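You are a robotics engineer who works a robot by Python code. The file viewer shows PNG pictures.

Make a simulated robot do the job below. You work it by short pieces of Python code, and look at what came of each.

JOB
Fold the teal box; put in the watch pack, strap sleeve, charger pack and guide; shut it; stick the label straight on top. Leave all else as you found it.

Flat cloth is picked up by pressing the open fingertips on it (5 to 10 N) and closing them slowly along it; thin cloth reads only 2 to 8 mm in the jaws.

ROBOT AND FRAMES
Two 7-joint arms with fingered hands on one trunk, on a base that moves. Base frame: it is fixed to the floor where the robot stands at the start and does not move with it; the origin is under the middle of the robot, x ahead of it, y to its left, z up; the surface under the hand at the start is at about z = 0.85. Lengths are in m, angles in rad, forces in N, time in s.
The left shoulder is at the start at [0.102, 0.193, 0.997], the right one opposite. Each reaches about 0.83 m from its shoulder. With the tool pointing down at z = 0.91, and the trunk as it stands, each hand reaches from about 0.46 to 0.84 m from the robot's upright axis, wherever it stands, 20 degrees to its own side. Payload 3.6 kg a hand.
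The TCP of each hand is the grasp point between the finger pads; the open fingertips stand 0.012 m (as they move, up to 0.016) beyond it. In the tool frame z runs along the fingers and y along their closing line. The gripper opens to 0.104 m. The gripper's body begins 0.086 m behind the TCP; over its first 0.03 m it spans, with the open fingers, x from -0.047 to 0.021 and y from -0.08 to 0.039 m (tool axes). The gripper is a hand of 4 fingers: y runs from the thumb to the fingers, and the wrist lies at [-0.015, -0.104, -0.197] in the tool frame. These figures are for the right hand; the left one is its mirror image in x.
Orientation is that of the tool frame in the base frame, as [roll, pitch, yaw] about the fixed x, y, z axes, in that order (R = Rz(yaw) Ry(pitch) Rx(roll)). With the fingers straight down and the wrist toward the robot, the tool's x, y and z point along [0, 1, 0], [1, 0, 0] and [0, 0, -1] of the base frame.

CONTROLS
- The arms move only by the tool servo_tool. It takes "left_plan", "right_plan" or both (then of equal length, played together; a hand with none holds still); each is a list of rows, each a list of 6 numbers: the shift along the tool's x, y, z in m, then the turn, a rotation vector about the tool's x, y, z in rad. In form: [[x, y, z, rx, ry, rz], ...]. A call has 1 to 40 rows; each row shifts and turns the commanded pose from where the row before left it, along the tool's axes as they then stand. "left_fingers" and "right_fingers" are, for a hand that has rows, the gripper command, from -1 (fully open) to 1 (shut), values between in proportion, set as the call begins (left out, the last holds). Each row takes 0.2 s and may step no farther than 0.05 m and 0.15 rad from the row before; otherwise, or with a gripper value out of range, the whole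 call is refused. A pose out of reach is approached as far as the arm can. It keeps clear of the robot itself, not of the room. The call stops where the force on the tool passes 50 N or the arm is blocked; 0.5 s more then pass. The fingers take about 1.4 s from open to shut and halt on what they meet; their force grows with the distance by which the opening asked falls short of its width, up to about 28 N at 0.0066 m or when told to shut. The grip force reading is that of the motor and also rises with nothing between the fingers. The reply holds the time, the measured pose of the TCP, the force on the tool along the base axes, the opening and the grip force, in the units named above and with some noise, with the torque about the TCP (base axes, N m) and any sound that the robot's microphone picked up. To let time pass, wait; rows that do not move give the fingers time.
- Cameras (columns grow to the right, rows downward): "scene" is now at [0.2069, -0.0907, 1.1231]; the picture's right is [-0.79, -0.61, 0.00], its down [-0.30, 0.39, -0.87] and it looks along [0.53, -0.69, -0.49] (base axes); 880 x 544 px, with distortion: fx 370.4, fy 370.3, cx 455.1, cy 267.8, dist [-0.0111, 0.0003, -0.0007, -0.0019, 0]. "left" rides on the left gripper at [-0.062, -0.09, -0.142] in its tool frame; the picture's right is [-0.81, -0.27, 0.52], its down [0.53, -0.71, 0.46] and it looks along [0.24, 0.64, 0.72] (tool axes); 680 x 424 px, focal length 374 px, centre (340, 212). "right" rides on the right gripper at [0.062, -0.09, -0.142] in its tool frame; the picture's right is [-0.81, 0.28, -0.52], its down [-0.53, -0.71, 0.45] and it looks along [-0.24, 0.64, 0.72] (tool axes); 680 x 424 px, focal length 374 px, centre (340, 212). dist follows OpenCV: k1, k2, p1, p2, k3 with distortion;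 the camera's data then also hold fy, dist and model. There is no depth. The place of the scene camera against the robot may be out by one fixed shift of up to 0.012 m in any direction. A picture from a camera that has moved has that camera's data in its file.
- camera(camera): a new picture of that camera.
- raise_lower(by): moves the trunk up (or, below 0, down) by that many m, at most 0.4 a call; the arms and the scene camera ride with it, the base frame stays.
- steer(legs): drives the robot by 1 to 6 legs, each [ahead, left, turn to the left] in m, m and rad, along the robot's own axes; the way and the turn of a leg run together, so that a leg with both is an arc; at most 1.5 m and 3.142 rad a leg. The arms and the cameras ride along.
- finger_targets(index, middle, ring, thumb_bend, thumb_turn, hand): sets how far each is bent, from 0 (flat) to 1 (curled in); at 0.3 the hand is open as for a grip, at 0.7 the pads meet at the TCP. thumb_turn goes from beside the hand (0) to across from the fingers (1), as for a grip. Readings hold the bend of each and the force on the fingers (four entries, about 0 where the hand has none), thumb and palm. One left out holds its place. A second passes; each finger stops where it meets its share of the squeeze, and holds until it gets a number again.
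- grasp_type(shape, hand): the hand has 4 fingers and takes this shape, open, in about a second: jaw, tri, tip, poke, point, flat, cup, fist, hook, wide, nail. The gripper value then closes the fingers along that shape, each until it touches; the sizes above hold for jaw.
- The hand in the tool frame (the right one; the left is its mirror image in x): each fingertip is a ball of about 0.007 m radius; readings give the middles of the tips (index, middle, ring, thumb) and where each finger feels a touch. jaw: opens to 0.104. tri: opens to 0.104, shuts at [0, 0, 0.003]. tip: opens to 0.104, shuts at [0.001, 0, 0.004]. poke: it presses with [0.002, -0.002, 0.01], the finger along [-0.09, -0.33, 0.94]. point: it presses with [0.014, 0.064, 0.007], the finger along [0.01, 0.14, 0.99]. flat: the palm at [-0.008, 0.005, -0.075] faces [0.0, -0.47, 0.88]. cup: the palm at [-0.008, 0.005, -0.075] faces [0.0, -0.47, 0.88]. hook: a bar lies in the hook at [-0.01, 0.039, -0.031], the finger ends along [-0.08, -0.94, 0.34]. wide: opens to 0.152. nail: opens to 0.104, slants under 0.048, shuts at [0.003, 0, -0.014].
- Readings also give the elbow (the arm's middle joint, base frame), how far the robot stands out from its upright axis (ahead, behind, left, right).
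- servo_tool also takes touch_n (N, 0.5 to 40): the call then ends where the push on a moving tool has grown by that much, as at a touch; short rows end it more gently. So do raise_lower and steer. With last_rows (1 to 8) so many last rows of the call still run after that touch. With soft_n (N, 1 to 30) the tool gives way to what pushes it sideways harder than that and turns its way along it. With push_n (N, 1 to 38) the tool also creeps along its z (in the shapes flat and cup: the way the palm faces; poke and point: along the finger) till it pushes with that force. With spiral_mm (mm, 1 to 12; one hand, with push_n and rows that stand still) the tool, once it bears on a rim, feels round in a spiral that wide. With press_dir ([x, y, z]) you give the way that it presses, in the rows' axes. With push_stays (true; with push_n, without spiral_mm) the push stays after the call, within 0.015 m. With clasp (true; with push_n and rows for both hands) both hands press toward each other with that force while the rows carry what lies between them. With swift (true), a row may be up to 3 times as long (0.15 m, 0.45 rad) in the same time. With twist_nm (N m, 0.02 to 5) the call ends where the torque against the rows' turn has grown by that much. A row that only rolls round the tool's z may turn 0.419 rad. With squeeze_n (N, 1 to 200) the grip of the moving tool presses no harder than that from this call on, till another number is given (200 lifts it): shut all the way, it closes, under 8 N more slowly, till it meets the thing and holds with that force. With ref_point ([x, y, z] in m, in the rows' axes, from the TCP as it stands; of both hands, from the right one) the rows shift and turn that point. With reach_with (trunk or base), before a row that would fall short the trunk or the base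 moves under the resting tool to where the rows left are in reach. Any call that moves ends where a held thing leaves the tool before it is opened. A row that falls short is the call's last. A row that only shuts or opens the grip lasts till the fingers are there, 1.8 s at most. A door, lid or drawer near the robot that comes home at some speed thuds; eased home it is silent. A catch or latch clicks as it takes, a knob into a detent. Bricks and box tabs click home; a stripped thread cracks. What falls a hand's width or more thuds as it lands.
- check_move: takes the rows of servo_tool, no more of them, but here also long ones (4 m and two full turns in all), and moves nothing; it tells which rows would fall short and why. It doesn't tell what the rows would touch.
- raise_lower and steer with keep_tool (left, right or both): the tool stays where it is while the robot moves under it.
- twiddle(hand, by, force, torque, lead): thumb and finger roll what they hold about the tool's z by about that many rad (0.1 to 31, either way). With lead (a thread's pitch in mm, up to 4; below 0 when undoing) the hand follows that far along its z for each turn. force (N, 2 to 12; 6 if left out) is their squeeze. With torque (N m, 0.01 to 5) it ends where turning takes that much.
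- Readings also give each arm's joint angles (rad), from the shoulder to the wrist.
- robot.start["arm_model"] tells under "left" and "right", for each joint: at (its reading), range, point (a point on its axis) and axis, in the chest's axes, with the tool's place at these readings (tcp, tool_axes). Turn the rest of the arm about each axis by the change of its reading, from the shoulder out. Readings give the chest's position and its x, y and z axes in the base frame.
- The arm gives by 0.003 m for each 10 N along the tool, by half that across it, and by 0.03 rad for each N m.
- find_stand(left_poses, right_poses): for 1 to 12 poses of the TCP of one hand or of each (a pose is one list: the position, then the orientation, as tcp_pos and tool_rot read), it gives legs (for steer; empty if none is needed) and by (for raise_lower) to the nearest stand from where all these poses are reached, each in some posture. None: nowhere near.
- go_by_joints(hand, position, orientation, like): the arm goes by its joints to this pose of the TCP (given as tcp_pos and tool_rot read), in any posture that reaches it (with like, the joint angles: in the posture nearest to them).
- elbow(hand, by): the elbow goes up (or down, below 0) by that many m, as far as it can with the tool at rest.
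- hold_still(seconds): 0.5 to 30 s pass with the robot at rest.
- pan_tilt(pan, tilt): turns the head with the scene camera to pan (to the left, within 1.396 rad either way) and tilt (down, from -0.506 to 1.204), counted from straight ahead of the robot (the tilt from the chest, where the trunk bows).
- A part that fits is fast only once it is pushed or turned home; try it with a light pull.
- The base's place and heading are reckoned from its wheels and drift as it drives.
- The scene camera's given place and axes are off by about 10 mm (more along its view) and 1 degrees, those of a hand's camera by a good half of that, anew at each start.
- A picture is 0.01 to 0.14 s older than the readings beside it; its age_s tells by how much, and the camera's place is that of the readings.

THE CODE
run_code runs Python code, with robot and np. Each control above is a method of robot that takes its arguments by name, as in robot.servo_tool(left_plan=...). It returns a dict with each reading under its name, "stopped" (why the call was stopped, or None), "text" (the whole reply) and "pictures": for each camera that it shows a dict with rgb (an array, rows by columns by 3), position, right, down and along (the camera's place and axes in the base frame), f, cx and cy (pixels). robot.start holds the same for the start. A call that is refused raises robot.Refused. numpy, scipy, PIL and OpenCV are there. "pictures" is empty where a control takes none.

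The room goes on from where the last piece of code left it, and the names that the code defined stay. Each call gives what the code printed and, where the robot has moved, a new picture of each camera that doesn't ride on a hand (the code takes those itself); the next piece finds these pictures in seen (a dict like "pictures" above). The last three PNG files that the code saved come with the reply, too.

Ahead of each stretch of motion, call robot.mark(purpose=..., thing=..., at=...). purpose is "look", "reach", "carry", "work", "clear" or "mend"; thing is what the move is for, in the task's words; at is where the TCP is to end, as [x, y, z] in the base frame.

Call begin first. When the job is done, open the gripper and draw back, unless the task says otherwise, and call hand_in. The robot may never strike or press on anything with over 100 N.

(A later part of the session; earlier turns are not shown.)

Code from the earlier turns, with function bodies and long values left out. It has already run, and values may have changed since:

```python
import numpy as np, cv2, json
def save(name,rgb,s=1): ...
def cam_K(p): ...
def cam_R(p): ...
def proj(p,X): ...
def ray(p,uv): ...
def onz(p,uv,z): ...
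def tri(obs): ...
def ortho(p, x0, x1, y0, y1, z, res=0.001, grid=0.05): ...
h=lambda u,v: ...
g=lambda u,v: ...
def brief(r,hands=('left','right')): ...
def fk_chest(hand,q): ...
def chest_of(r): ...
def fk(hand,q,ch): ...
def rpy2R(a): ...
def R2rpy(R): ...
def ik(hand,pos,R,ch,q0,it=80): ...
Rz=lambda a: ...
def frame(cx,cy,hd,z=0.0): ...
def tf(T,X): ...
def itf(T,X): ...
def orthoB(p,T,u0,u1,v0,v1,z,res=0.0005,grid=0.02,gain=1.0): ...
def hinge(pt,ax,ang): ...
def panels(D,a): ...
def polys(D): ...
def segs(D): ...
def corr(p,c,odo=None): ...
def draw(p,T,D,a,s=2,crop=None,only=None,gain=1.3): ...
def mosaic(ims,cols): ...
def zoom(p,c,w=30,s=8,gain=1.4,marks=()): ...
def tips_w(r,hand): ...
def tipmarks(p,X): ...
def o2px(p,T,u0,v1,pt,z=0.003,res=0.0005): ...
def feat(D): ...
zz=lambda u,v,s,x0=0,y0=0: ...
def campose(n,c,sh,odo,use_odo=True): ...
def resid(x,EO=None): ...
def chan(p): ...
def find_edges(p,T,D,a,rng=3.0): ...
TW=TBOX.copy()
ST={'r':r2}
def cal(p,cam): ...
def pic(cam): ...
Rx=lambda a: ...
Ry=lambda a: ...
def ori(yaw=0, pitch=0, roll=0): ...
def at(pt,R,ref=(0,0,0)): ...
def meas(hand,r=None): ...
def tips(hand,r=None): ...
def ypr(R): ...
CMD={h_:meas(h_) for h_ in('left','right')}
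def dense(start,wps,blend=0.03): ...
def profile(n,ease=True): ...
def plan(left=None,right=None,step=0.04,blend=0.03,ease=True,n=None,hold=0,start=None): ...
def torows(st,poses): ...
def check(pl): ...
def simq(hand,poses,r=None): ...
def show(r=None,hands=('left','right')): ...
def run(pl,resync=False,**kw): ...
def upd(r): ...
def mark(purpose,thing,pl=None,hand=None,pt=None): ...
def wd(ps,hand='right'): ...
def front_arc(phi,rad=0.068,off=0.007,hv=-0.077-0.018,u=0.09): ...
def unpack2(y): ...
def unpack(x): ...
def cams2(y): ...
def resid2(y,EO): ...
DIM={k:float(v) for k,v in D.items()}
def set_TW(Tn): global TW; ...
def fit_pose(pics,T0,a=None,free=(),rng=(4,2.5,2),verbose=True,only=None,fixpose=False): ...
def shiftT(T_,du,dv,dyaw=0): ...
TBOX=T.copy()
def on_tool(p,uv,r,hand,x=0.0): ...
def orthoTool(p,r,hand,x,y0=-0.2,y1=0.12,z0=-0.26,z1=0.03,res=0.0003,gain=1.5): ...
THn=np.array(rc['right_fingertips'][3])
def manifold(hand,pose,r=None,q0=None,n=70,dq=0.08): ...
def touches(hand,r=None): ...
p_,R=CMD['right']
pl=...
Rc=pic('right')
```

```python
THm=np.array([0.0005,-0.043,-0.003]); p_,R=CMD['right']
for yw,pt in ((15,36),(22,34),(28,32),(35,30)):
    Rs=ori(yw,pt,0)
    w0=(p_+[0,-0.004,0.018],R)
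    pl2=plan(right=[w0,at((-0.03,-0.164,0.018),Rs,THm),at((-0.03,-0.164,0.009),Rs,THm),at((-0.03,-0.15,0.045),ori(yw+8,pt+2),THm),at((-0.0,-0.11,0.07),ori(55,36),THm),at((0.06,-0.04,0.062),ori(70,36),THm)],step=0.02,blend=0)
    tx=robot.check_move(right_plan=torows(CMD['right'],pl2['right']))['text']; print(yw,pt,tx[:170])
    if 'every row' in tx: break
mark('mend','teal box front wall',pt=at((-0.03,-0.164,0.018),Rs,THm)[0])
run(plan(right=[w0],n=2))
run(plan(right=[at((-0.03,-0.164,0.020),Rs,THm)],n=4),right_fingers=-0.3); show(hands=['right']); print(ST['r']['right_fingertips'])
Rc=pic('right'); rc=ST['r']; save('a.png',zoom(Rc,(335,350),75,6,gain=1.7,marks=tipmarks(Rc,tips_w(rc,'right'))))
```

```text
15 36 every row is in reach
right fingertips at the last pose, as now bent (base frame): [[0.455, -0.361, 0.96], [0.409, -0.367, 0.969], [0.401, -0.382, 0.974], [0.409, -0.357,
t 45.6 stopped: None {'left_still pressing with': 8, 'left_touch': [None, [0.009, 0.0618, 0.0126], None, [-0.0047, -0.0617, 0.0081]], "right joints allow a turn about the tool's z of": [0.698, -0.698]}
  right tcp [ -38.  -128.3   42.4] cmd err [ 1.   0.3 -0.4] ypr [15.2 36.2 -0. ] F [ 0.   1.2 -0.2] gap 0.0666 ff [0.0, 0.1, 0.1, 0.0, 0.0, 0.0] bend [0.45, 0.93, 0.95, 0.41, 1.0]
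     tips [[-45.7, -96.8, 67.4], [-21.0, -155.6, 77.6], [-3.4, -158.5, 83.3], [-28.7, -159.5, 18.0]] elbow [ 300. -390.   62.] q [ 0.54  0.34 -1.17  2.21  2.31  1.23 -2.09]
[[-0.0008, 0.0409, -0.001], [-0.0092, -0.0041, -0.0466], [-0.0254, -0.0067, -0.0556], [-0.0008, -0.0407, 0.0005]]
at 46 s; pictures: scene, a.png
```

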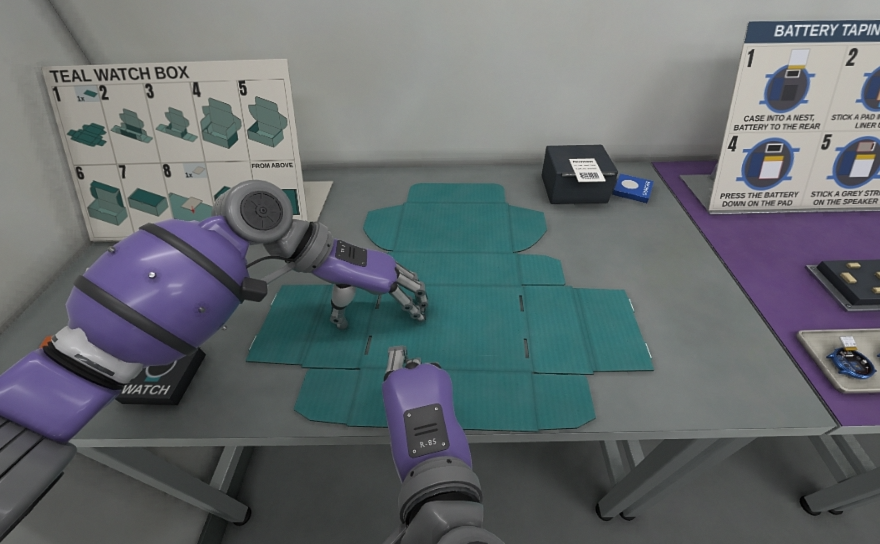

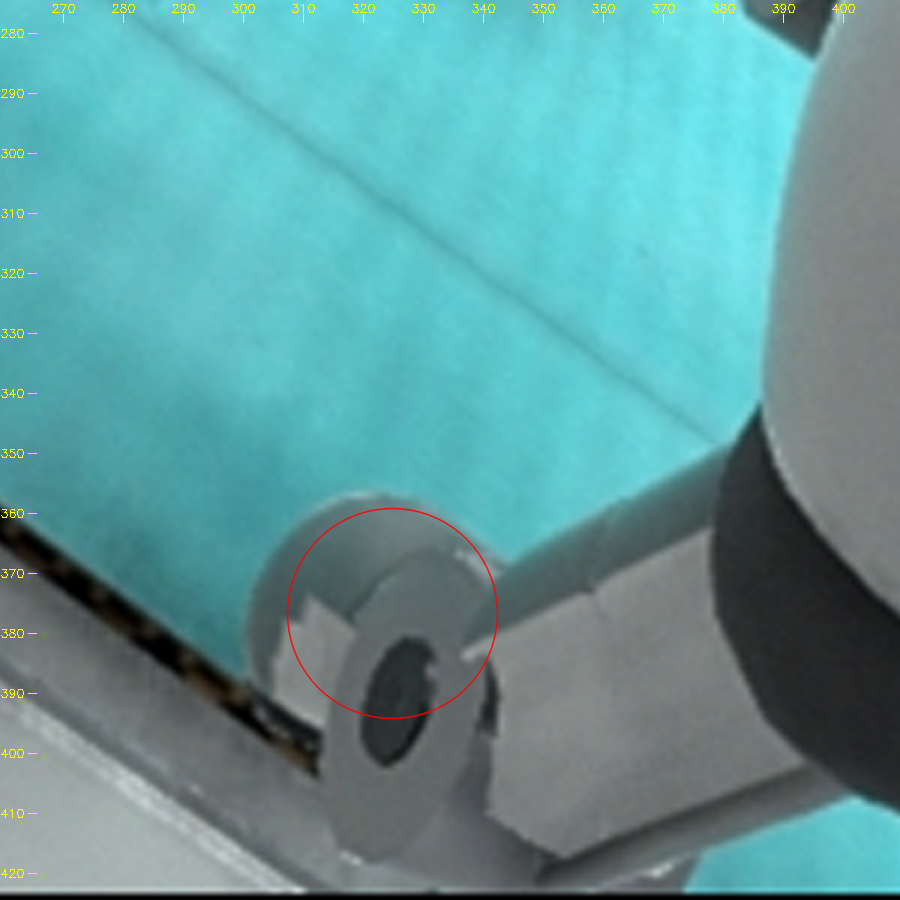

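```python
THm=np.array(rc['right_fingertips'][3]); CMD['right']=meas('right'); p_,R=CMD['right']
pl=plan(right=[(p_+[0,-0.0005,-0.005],R)],n=1)
pl['right']+=plan(right=[(p_+[0,-0.0005,-0.012],R)],step=0.0015,ease=False,start={'right':pl['right'][-1]})['right']
mark('reach','teal box front wall',pl); run(pl,touch_n=1.5,resync=True); show(hands=['right']); print(touches('right'))
Rc=pic('right'); save('a.png',zoom(Rc,(335,370),55,7,gain=1.7))
```

```text
t 48.2 stopped: stopped in row 6 (right hand): the force on the tool changed by as much as was asked; the commanded pose now lies on the row's line, as far along as the tool got {'left_still pressing with': 8, 'left_touch': [None, [0.0092, 0.0618, 0.0107], None, [-0.0055, -0.0624, 0.0083]], 'right_touch': [None, None, None, [0.0041, -0.0438, 0.0081]], "right joints allow a turn about the tool's z of": [0.698, -0.698], 'stopped in row 6 (right hand)': "the force on the tool changed by as much as was asked; the commanded pose now lies on the row's line, as far along as the tool got"}
  right tcp [ -37.7 -128.3   32.2] cmd err [0. 0. 0.] ypr [15.2 36.2 -0. ] F [-0.2 -0.9  0.9] gap 0.0666 ff [0.0, 0.1, 0.1, 0.0, 0.8, 0.1] bend [0.45, 0.93, 0.95, 0.4, 1.0]
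     tips [[-45.4, -96.8, 57.2], [-20.7, -155.6, 67.4], [-3.1, -158.5, 73.1], [-27.9, -160.2, 7.7]] elbow [ 300. -395.   66.] q [ 0.54  0.34 -1.17  2.18  2.3   1.21 -2.07]
[None, None, None, [-33.6, -158.9, -0.2]]
at 49 s; pictures: scene, a.png
```

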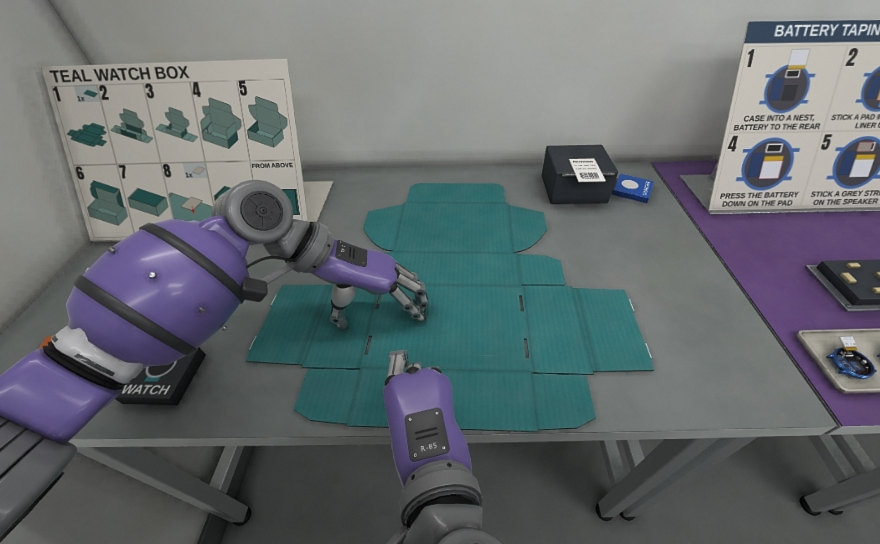

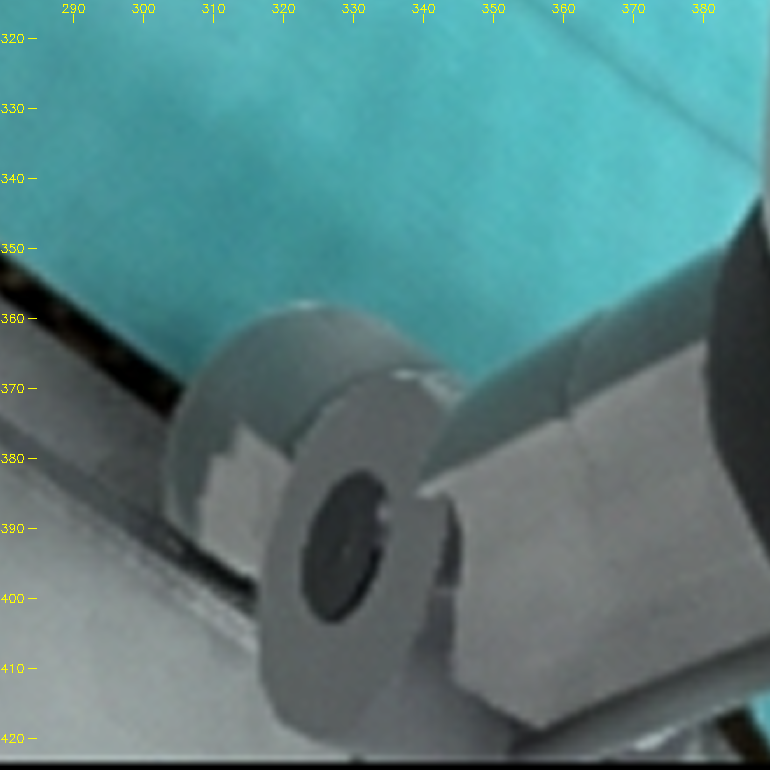

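```python
p_,R=CMD['right']
pl=plan(right=[(p_+[0,0.012,0.0],R)],step=0.0015,ease=False,blend=0)
mark('work','teal box front wall',pl); run(pl,touch_n=5,resync=True); show(hands=['right']); print(touches('right'),ST['r']['right_fingertips'][3])
Rc=pic('right'); save('a.png',zoom(Rc,(325,370),55,7,gain=1.7))
```

```text
t 50.3 stopped: stopped in row 4 (right hand): the force on the tool changed by as much as was asked; the commanded pose now lies on the row's line, as far along as the tool got {'left_still pressing with': 8, 'left_touch': [None, [0.009, 0.0615, 0.0122], None, [-0.0035, -0.0615, 0.0089]], 'right_touch': [None, None, None, [-0.0002, -0.0424, 0.0082]], "right joints allow a turn about the tool's z of": [0.698, -0.698], 'stopped in row 4 (right hand)': "the force on the tool changed by as much as was asked; the commanded pose now lies on the row's line, as far along as the tool got"}
  right tcp [ -38.  -127.2   32.9] cmd err [0. 0. 0.] ypr [15.2 35.9  0.1] F [ 0.3 -0.5  0.8] gap 0.0665 ff [0.1, 0.0, 0.1, 0.0, 2.1, 0.0] bend [0.45, 0.93, 0.95, 0.4, 1.0]
     tips [[-45.8, -95.5, 57.7], [-21.0, -154.3, 68.2], [-3.5, -157.2, 74.0], [-27.0, -160.3, 9.1]] elbow [ 301. -393.   62.] q [ 0.54  0.34 -1.17  2.18  2.3   1.21 -2.07]
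[None, None, None, [-30.1, -155.6, 1.4]] [-0.0019, -0.0422, -0.0012]
at 51 s; pictures: scene, a.png
```

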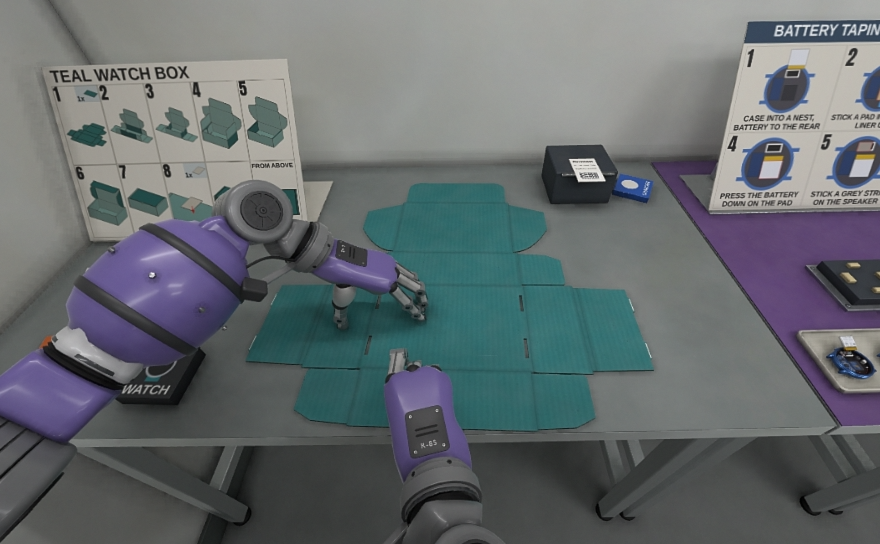

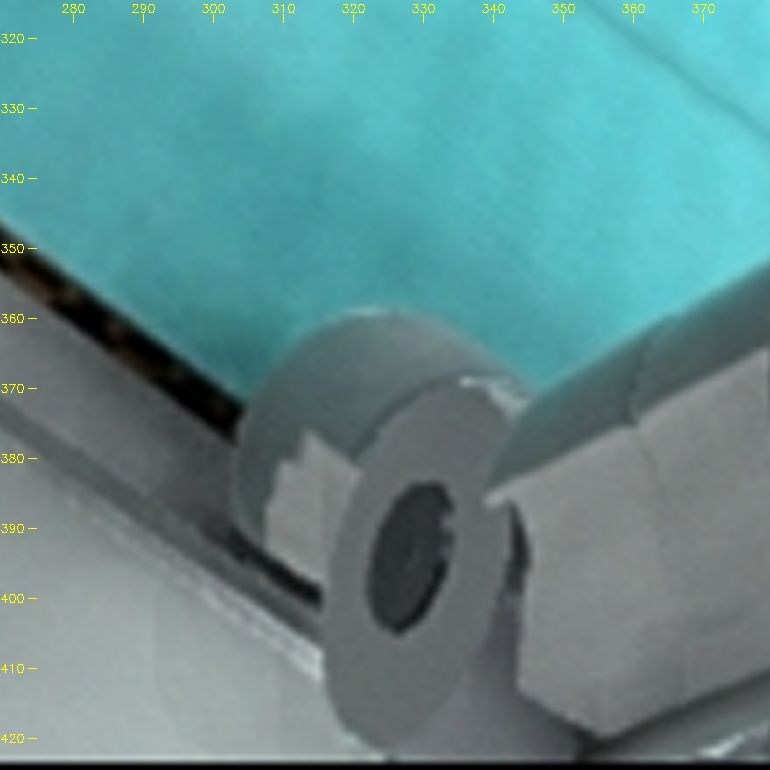

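```python
p_,R=CMD['right']; Rs=ori(35,28,0)
mark('mend','teal box front wall',pt=at((-0.03,-0.163,0.011),Rs,THn)[0])
run(plan(right=[(p_+[0,-0.004,0.004],R)],n=1))
run(plan(right=[at((-0.03,-0.1632,0.0115),Rs,THn)],n=5,hold=1),right_fingers=0.2); show(hands=['right']); print(ST['r']['right_fingertips'])
```

```text
t 53.6 stopped: None {'left_still pressing with': 8, 'left_touch': [None, [0.009, 0.0616, 0.0126], None, [-0.0024, -0.059, 0.0087]], "right joints allow a turn about the tool's z of": [1.047, -0.175]}
  right tcp [ -46.4 -135.6   12.2] cmd err [1.2 0.6 0.1] ypr [34.7 27.8 -0.2] F [-0.4  0.  -0.3] gap 0.0424 ff [0.1, 0.0, 0.0, 0.0, 0.1, 0.0] bend [0.63, 0.93, 0.95, 0.41, 1.0]
     tips [[-57.6, -121.0, 37.2], [-24.5, -151.3, 51.5], [-7.5, -147.4, 58.3], [-28.5, -163.9, 11.8]] elbow [ 351. -347.   89.] q [ 0.71  0.51 -1.19  2.22  2.77  1.02 -2.22]
[[0.0008, 0.0279, -0.0136], [-0.0092, -0.0041, -0.0466], [-0.0254, -0.0067, -0.0556], [0.0014, -0.0298, -0.0153]]
at 54 s; pictures: scene
```

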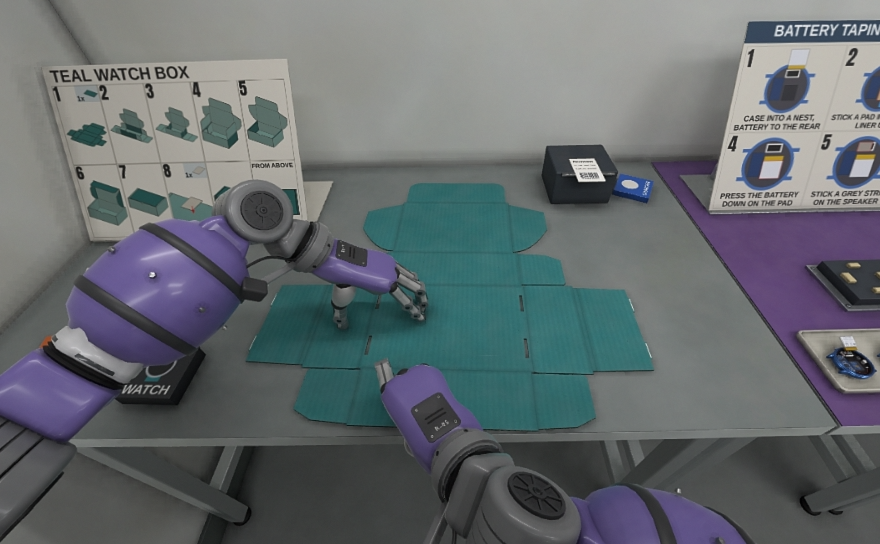

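```python
THn=np.array(ST['r']['right_fingertips'][3]); CMD['right']=meas('right'); p_,R=CMD['right']
pl=plan(right=[(p_+[0,0.0012,-0.003],R),(p_+[0,0.0012,-0.008],R)],step=0.0012,ease=False,blend=0)
mark('reach','teal box front wall',pl); run(pl,touch_n=1.5,resync=True); show(hands=['right']); print(touches('right'))
p_,R=CMD['right']
pl=plan(right=[(p_+[0,0.010,0.0],R)],step=0.0012,ease=False,blend=0)
mark('work','teal box front wall',pl); run(pl,touch_n=6,resync=True); show(hands=['right']); print(touches('right'),ST['r']['right_fingertips'][3])
Rc=pic('right'); save('a.png',zoom(Rc,(335,340),55,7,gain=1.7))
```

```text
t 55.7 stopped: stopped in row 5 (right hand): the force on the tool changed by as much as was asked; the commanded pose now lies on the row's line, as far along as the tool got {'left_still pressing with': 8, 'left_touch': [None, [0.0089, 0.0615, 0.0117], None, [-0.0028, -0.0594, 0.0086]], "right joints allow a turn about the tool's z of": [1.047, -0.175], 'stopped in row 5 (right hand)': "the force on the tool changed by as much as was asked; the commanded pose now lies on the row's line, as far along as the tool got"}
  right tcp [ -48.6 -133.8    8.5] cmd err [0. 0. 0.] ypr [34.8 28.1 -0.1] F [1.3 0.6 0.7] gap 0.0424 ff [0.0, 0.0, 0.0, 0.1, 0.1, 0.0] bend [0.63, 0.93, 0.95, 0.42, 1.0]
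     tips [[-59.7, -119.3, 33.6], [-26.5, -149.5, 47.7], [-9.5, -145.6, 54.4], [-31.3, -162.2, 8.4]] elbow [ 346. -349.   89.] q [ 0.71  0.51 -1.19  2.21  2.77  1.   -2.22]
[]
t 57.6 stopped: stopped in row 6 (right hand): the force on the tool changed by as much as was asked; the commanded pose now lies on the row's line, as far along as the tool got {'left_still pressing with': 8, 'left_touch': [None, [0.0093, 0.0634, 0.0125], None, [-0.003, -0.0594, 0.0095]], 'right_touch': [None, None, None, [-0.0027, -0.0274, -0.007]], "right joints allow a turn about the tool's z of": [1.047, -0.175], 'stopped in row 6 (right hand)': "the force on the tool changed by as much as was asked; the commanded pose now lies on the row's line, as far along as the tool got"}
  right tcp [ -48.7 -133.6    9.4] cmd err [0. 0. 0.] ypr [34.8 27.7  0.1] F [-0.1 -2.4  1.3] gap 0.0424 ff [0.0, 0.0, 0.0, 0.0, 2.9, 0.1] bend [0.63, 0.93, 0.95, 0.42, 1.0]
     tips [[-59.8, -118.9, 34.4], [-26.6, -149.0, 48.8], [-9.6, -145.0, 55.5], [-32.2, -160.5, 9.7]] elbow [ 347. -344.   92.] q [ 0.72  0.51 -1.19  2.2   2.78  1.01 -2.22]
[None, None, None, [-30.8, -154.6, 2.9]] [0.0019, -0.0278, -0.0149]
at 58 s; pictures: scene, a.png
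```

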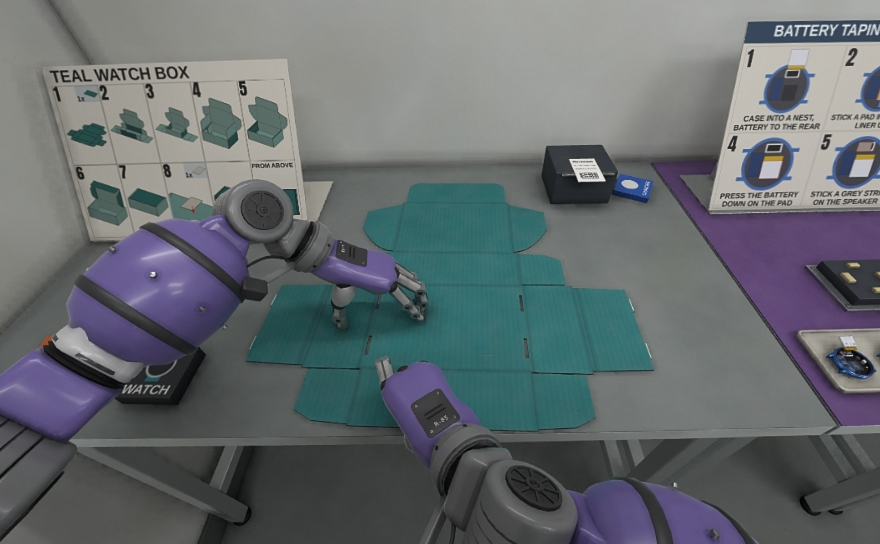

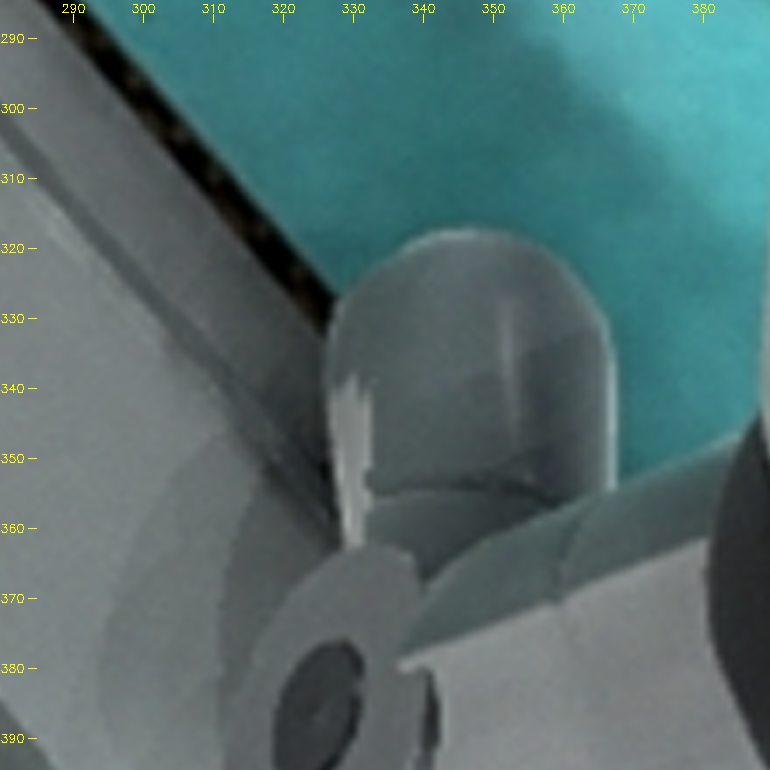

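```python
def dn(hand): return [float(v) for v in CMD[hand][1].T@np.array([0,0,-1.])]
p_,R=CMD['right']
pl=plan(right=[(p_+[0,-0.003,-0.001],R)],n=1,hold=4)
mark('work','teal box front wall',pl); run(pl,push_n=3,press_dir=dn('right'),resync=True); show(hands=['right']); print(touches('right'),ST['r']['right_fingertips'][3])
Rc=pic('right'); save('a.png',zoom(Rc,(335,340),55,7,gain=1.7))
```

```text
t 59.5 stopped: None {'left_mean force': [0.17, 0.54, 7.4], 'left_still pressing with': 8, 'left_touch': [None, [0.0088, 0.0622, 0.012], None, [-0.0021, -0.0592, 0.0095]], 'right_mean force': [0.26, 0.54, 2.26], 'right_touch': [None, None, None, [-0.0018, -0.0286, -0.0086]], "right joints allow a turn about the tool's z of": [1.047, -0.175]}
  right tcp [ -47.4 -134.7    8.7] cmd err [0. 0. 0.] ypr [34.7 28.2 -0.3] F [-0.  -1.7  4.5] gap 0.0424 ff [0.0, 0.1, 0.0, 0.0, 4.4, 0.1] bend [0.63, 0.93, 0.95, 0.41, 1.0]
     tips [[-58.5, -120.3, 33.9], [-25.4, -150.6, 47.9], [-8.4, -146.8, 54.7], [-31.0, -161.7, 8.7]] elbow [ 347. -347.   92.] q [ 0.71  0.51 -1.19  2.2   2.76  1.   -2.21]
[None, None, None, [-29.3, -157.7, 2.8]] [0.0019, -0.0278, -0.0149]
at 60 s; pictures: scene, a.png
```

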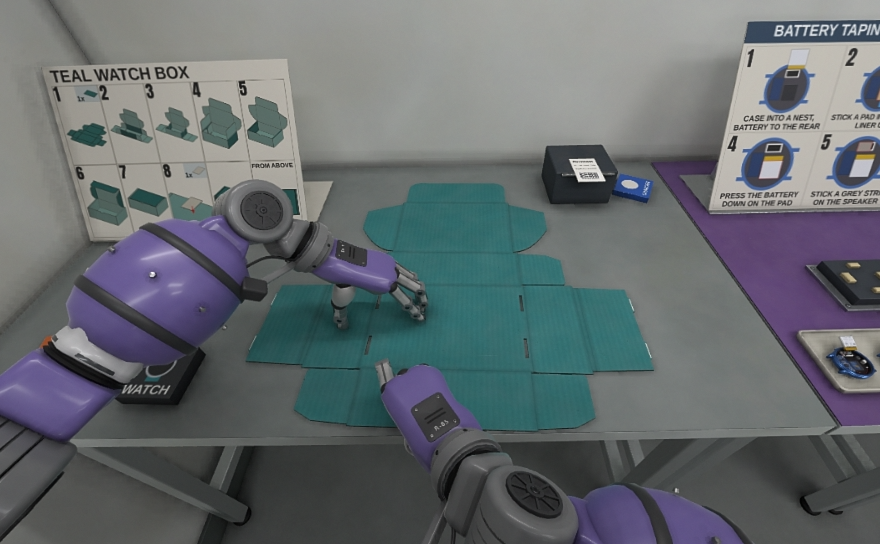

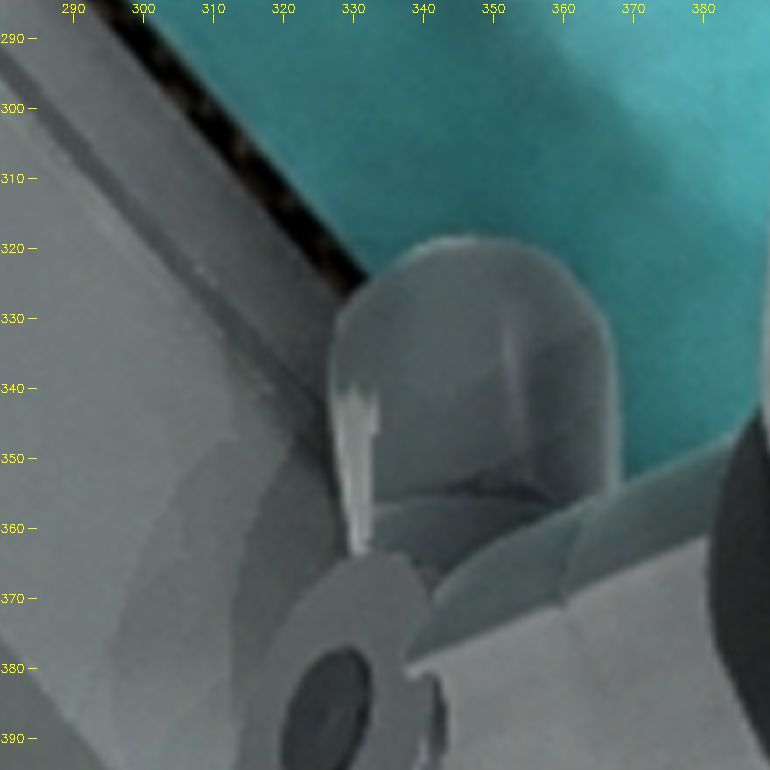

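```python
p_,R=CMD['right']
mark('mend','teal box front wall',pt=p_+[0,-0.002,0.012])
run(plan(right=[(p_+[0,-0.0015,0.015],R)],n=2))
run(plan(right=[CMD['right']],n=1,hold=1),right_fingers=-0.03,resync=True); show(hands=['right']); print(ST['r']['right_fingertips'])
THm=np.array(ST['r']['right_fingertips'][3])
pl=plan(right=[at((-0.031,-0.1622,0.0092),CMD['right'][1],THm)],n=2)
run(pl); 
run(plan(right=[CMD['right']],n=1,hold=3),push_n=2,press_dir=dn('right'),resync=True); show(hands=['right']); print(touches('right'),ST['r']['right_fingertips'][3],ST['r'].get('right_touch'))
Rc=pic('right'); save('a.png',zoom(Rc,(335,350),55,7,gain=1.7))
```

```text
t 62.5 stopped: None {'left_mean force': [-0.21, 0.21, 7.79], 'left_still pressing with': 8, 'left_touch': [None, [0.0092, 0.0626, 0.011], None, [-0.0029, -0.0612, 0.0088]], 'right_mean force': [0.22, 0.03, 0.15], "right joints allow a turn about the tool's z of": [1.047, -0.175]}
  right tcp [ -49.1 -134.7   23.3] cmd err [0. 0. 0.] ypr [34.7 28.2 -0.3] F [ 0.2  0.4 -0.4] gap 0.0533 ff [0.0, 0.0, 0.0, 0.0, 0.0, 0.0] bend [0.56, 0.93, 0.95, 0.38, 1.0]
     tips [[-62.8, -114.9, 47.9], [-27.1, -150.6, 62.5], [-10.1, -146.8, 69.3], [-28.1, -164.0, 17.1]] elbow [ 344. -338.   93.] q [ 0.72  0.51 -1.19  2.24  2.78  1.05 -2.23]
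[[-0.0001, 0.0329, -0.0103], [-0.0092, -0.0041, -0.0466], [-0.0254, -0.0067, -0.0556], [-0.0005, -0.0347, -0.0115]]
t 64.8 stopped: None {'left_mean force': [-0.51, -0.69, 7.01], 'left_still pressing with': 8, 'left_touch': [None, [0.0086, 0.0613, 0.0115], None, [-0.0036, -0.0611, 0.0087]], 'right_mean force': [-0.53, 0.4, 2.04], 'right_touch': [None, None, None, [-0.0044, -0.0379, -0.0036]], "right joints allow a turn about the tool's z of": [1.047, -0.175]}
  right tcp [ -49.5 -134.3   13.6] cmd err [0. 0. 0.] ypr [34.7 28.1 -0.3] F [0.1 0.3 1.8] gap 0.0537 ff [0.2, 0.0, 0.1, 0.0, 1.6, 0.0] bend [0.56, 0.93, 0.95, 0.38, 1.0]
     tips [[-63.3, -114.4, 38.2], [-27.6, -150.2, 52.8], [-10.5, -146.3, 59.6], [-29.5, -163.3, 6.3]] elbow [ 347. -340.   93.] q [ 0.72  0.5  -1.2   2.22  2.77  1.03 -2.22]
[None, None, None, [-25.8, -160.6, -1.0]] [0.0001, -0.0345, -0.0101] [None, None, None, [-0.0044, -0.0379, -0.0036]]
at 65 s; pictures: scene, a.png
```

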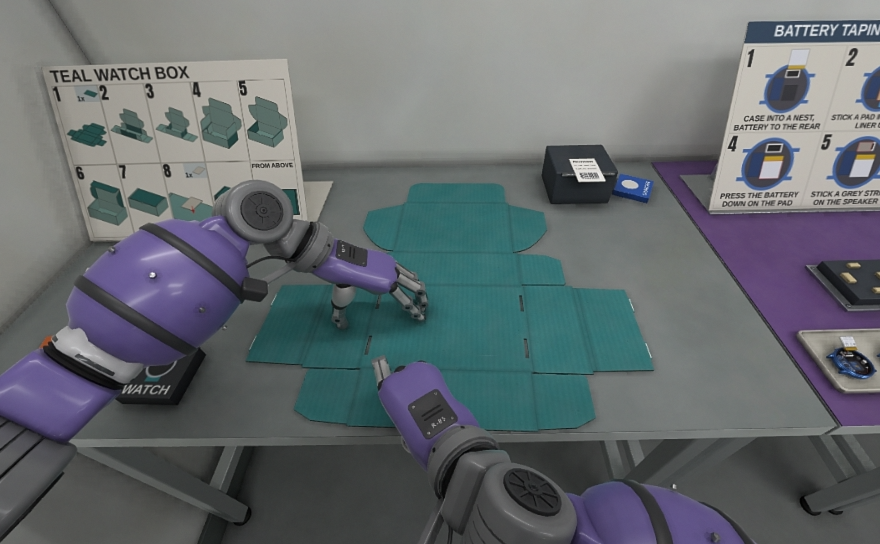

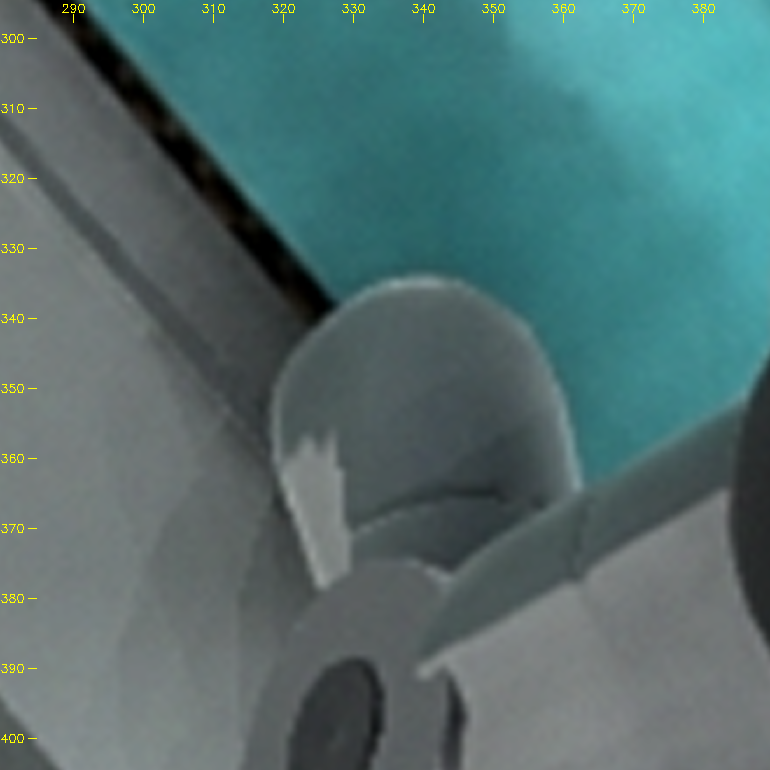

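```python
p_,R=CMD['right']
pl=plan(right=[(p_+[0,0.009,0.0],R)],n=5,ease=False)
mark('work','teal box front wall',pl); run(pl,push_n=2,press_dir=dn('right'),resync=True); show(hands=['right']); print(touches('right'),ST['r']['right_fingertips'][3],ST['r'].get('right_touch'))
Rc=pic('right'); save('a.png',zoom(Rc,(335,350),55,7,gain=1.7))
```

```text
t 66.9 stopped: None {'left_still pressing with': 8, 'left_touch': [None, [0.0078, 0.0616, 0.0121], None, [-0.0045, -0.0621, 0.0081]], 'right_touch': [None, None, None, [-0.0019, -0.0348, -0.0008]], "right joints allow a turn about the tool's z of": [1.222, -0.175]}
  right tcp [ -51.6 -128.7   16. ] cmd err [0. 0. 0.] ypr [34.8 27.7  0. ] F [ 3.4 -8.6  5.2] gap 0.0534 ff [0.1, 0.1, 0.1, 0.0, 9.8, 0.0] bend [0.56, 0.93, 0.95, 0.38, 1.0]
     tips [[-65.4, -108.7, 40.4], [-29.6, -144.2, 55.4], [-12.6, -140.3, 62.1], [-31.5, -160.0, 7.0]] elbow [ 346. -335.   94.] q [ 0.74  0.5  -1.19  2.21  2.8   1.03 -2.23]
[None, None, None, [-32.2, -153.2, 0.5]] [0.0014, -0.0371, -0.0093] [None, None, None, [-0.0019, -0.0348, -0.0008]]
at 67 s; pictures: scene, a.png
```

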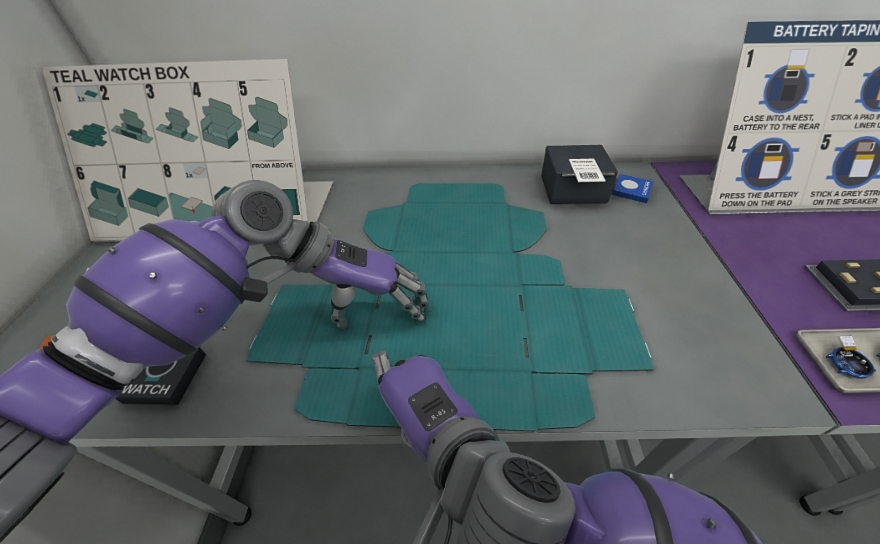

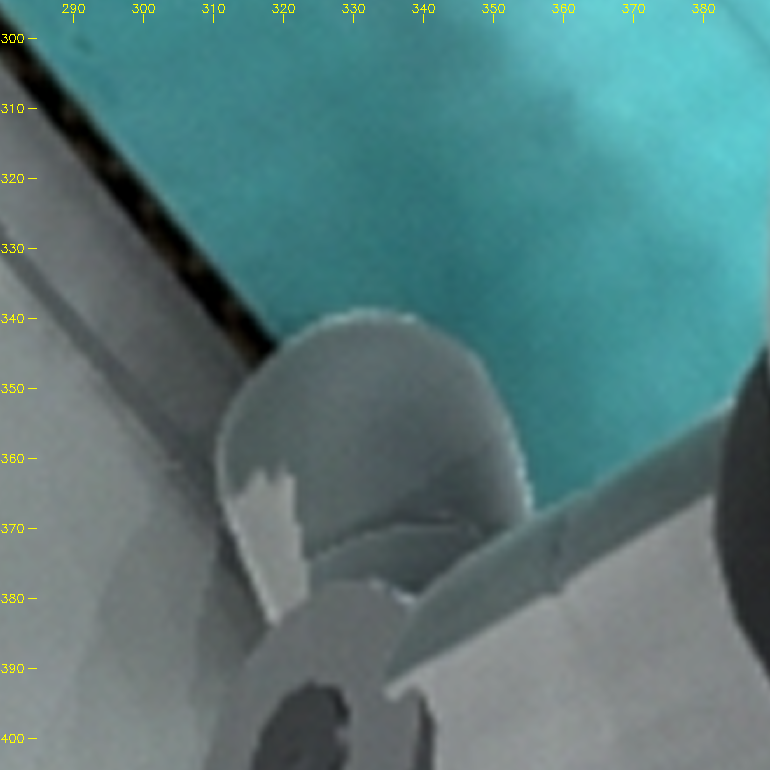

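```python
p_,R=CMD['right']
ps=[(p_+[0,-0.001,0.002],R)]+[(p_+[0,-0.0015+0.077*(1-np.cos(f)),0.002+0.077*np.sin(f)],R) for f in np.radians([2,5,9,14,19,24])]
pl={'right':ps}
mark('work','teal box front wall',pl); run(pl); show(hands=['right']); print(touches('right'),ST['r']['right_fingertips'][3],ST['r'].get('right_touch'))
Rc,Lc=pic('right'),pic('left'); save('b.png',mosaic([draw(Lc,TBOX,DIM,{'F':24},1.3),draw(Rc,TBOX,DIM,{'F':24},1.3)],2))
```

```text
t 69.7 stopped: None {'left_still pressing with': 8, 'left_touch': [None, [0.0085, 0.0616, 0.0121], None, [-0.003, -0.0627, 0.0085]], "right joints allow a turn about the tool's z of": [1.745, 0.0]}
  right tcp [ -51.5 -119.7   48.3] cmd err [ 0.1  3.9 -1. ] ypr [34.5 28.6  0.1] F [-1.1 -1.   0. ] gap 0.0534 ff [0.0, 0.0, 0.0, 0.1, 0.1, 0.0] bend [0.56, 0.93, 0.95, 0.38, 1.0]
     tips [[-65.0, -99.8, 73.1], [-29.2, -135.8, 87.3], [-12.1, -132.0, 93.9], [-30.1, -149.4, 41.6]] elbow [ 354. -251.  154.] q [ 1.14  0.56 -1.51  2.27  2.85  1.19 -1.92]
[] [-0.0008, -0.0354, -0.0117] None
at 71 s; pictures: scene, b.png
```

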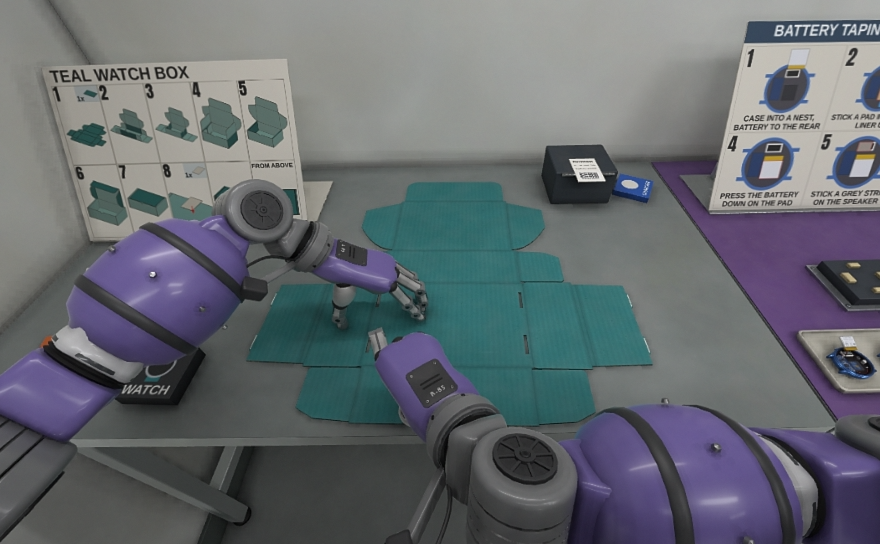

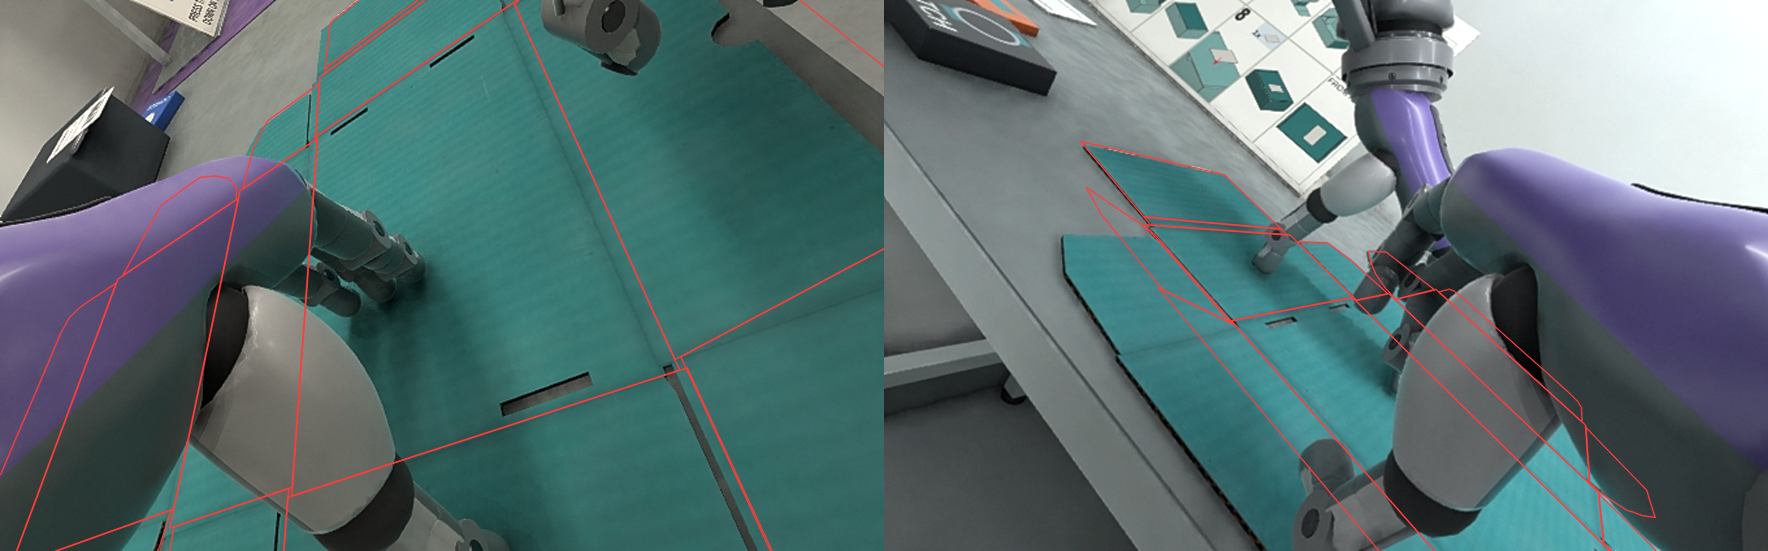

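```python
Sc=pic('scene')
TBOX,aa=fit_pose([Sc,Lc],TBOX,free=('F',),rng=(5,4,3,2))
rc=ST['r']
save('a.png',zoom(Lc,(465,35),60,8,gain=1.7,marks=tipmarks(Lc,tips_w(rc,'right'))))
save('b.png',mosaic([draw(Lc,TBOX,DIM,aa,1.3),draw(Rc,TBOX,DIM,aa,1.3)],2))
print(itf(TW,Lc['position']),tips('right'))
```

```text
box at [1.1 3.4 3.1] yaw 0.7 {'F': 0.1} n [152, 19] rms 0.67
[-0.1741 -0.0809  0.1499] [[-0.065  -0.0998  0.0731]
 [-0.0292 -0.1358  0.0873]
 [-0.0121 -0.132   0.0939]
 [-0.0301 -0.1494  0.0416]]
at 73 s; pictures: a.png, b.png
```

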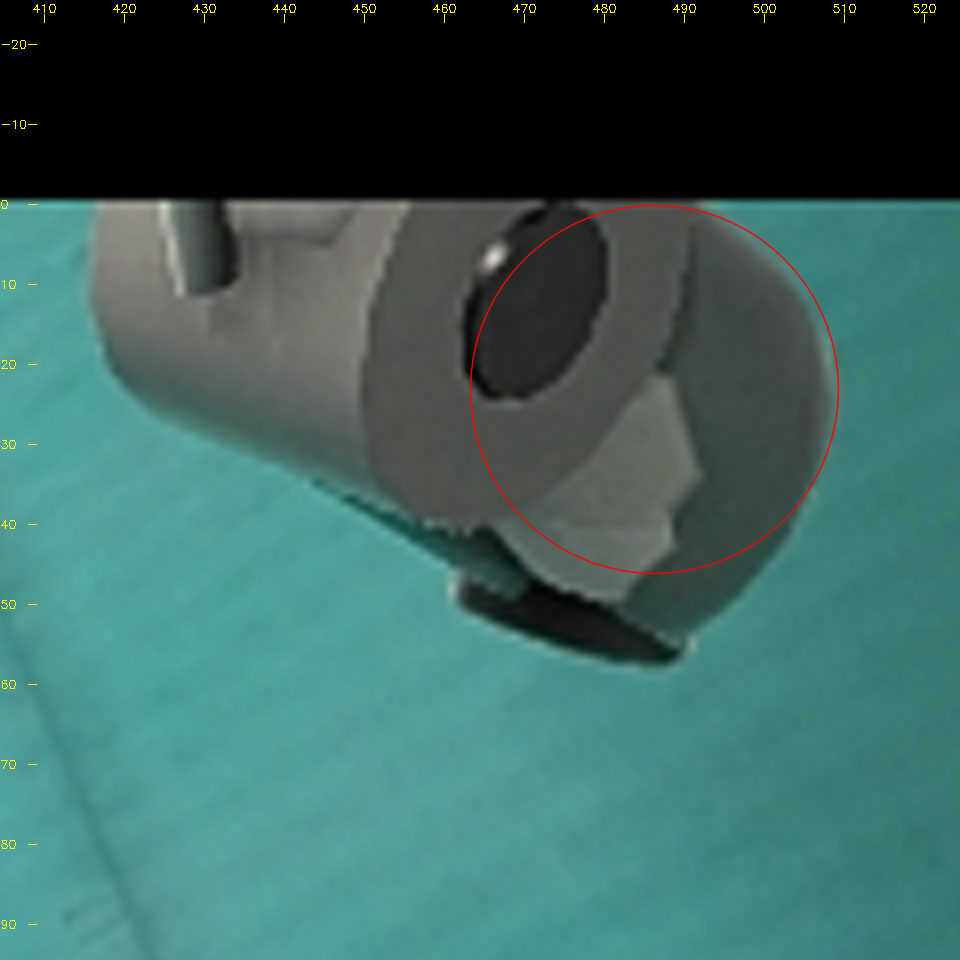

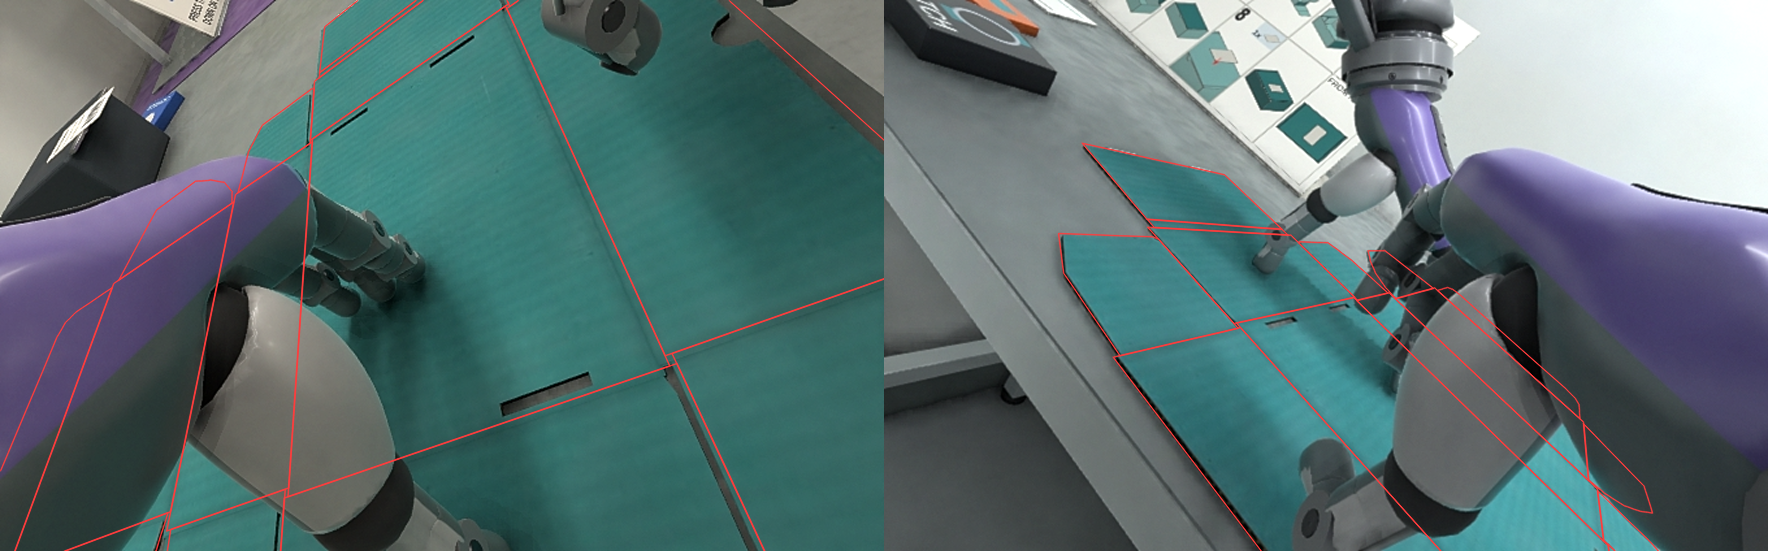

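```python
CMD['left']=meas('left'); CMD['right']=meas('right')
THm=np.array(ST['r']['right_fingertips'][3]); Rs=ori(28,42,0)
def farc(phi,hv,u=-0.03,rad=0.070,off=0.0085):
    f=np.radians(phi); return np.array([u,hv-rad*np.cos(f)-off*np.sin(f),0.0015+rad*np.sin(f)-off*np.cos(f)])
hv=-0.0764+0.0034-0.032
wr=[at((-0.03,-0.19,0.035),ori(30,38),THm),at((-0.03,-0.203,-0.004),Rs,THm)]
full=wr+[at((-0.03,-0.195,-0.011),Rs,THm),at(farc(-2,hv),Rs,THm),at(farc(25,hv),ori(32,46),THm),at(farc(55,hv,-0.01),ori(45,48),THm),at(farc(90,hv,0.03),ori(55,45),THm),at(farc(130,hv,0.06),ori(60,40),THm)]
pl2=plan(right=full,blend=0.01,step=0.025); print(wd(pl2['right'])); check(pl2)
```

```text
[0.303 0.299 0.296 0.305 0.326 0.341 0.335 0.322 0.315 0.309 0.306 0.307 0.313 0.325 0.345 0.359 0.366]
right 17 every row is in reach | right fingertips at the last pose, as now bent (base frame): [[0.45, -0.345, 0.954], [0.398, -0.339, 0.959], [0.386, -0.353, 0.963], [0.399, -0.33, 0.911]]
at 75 s; pictures: scene
```

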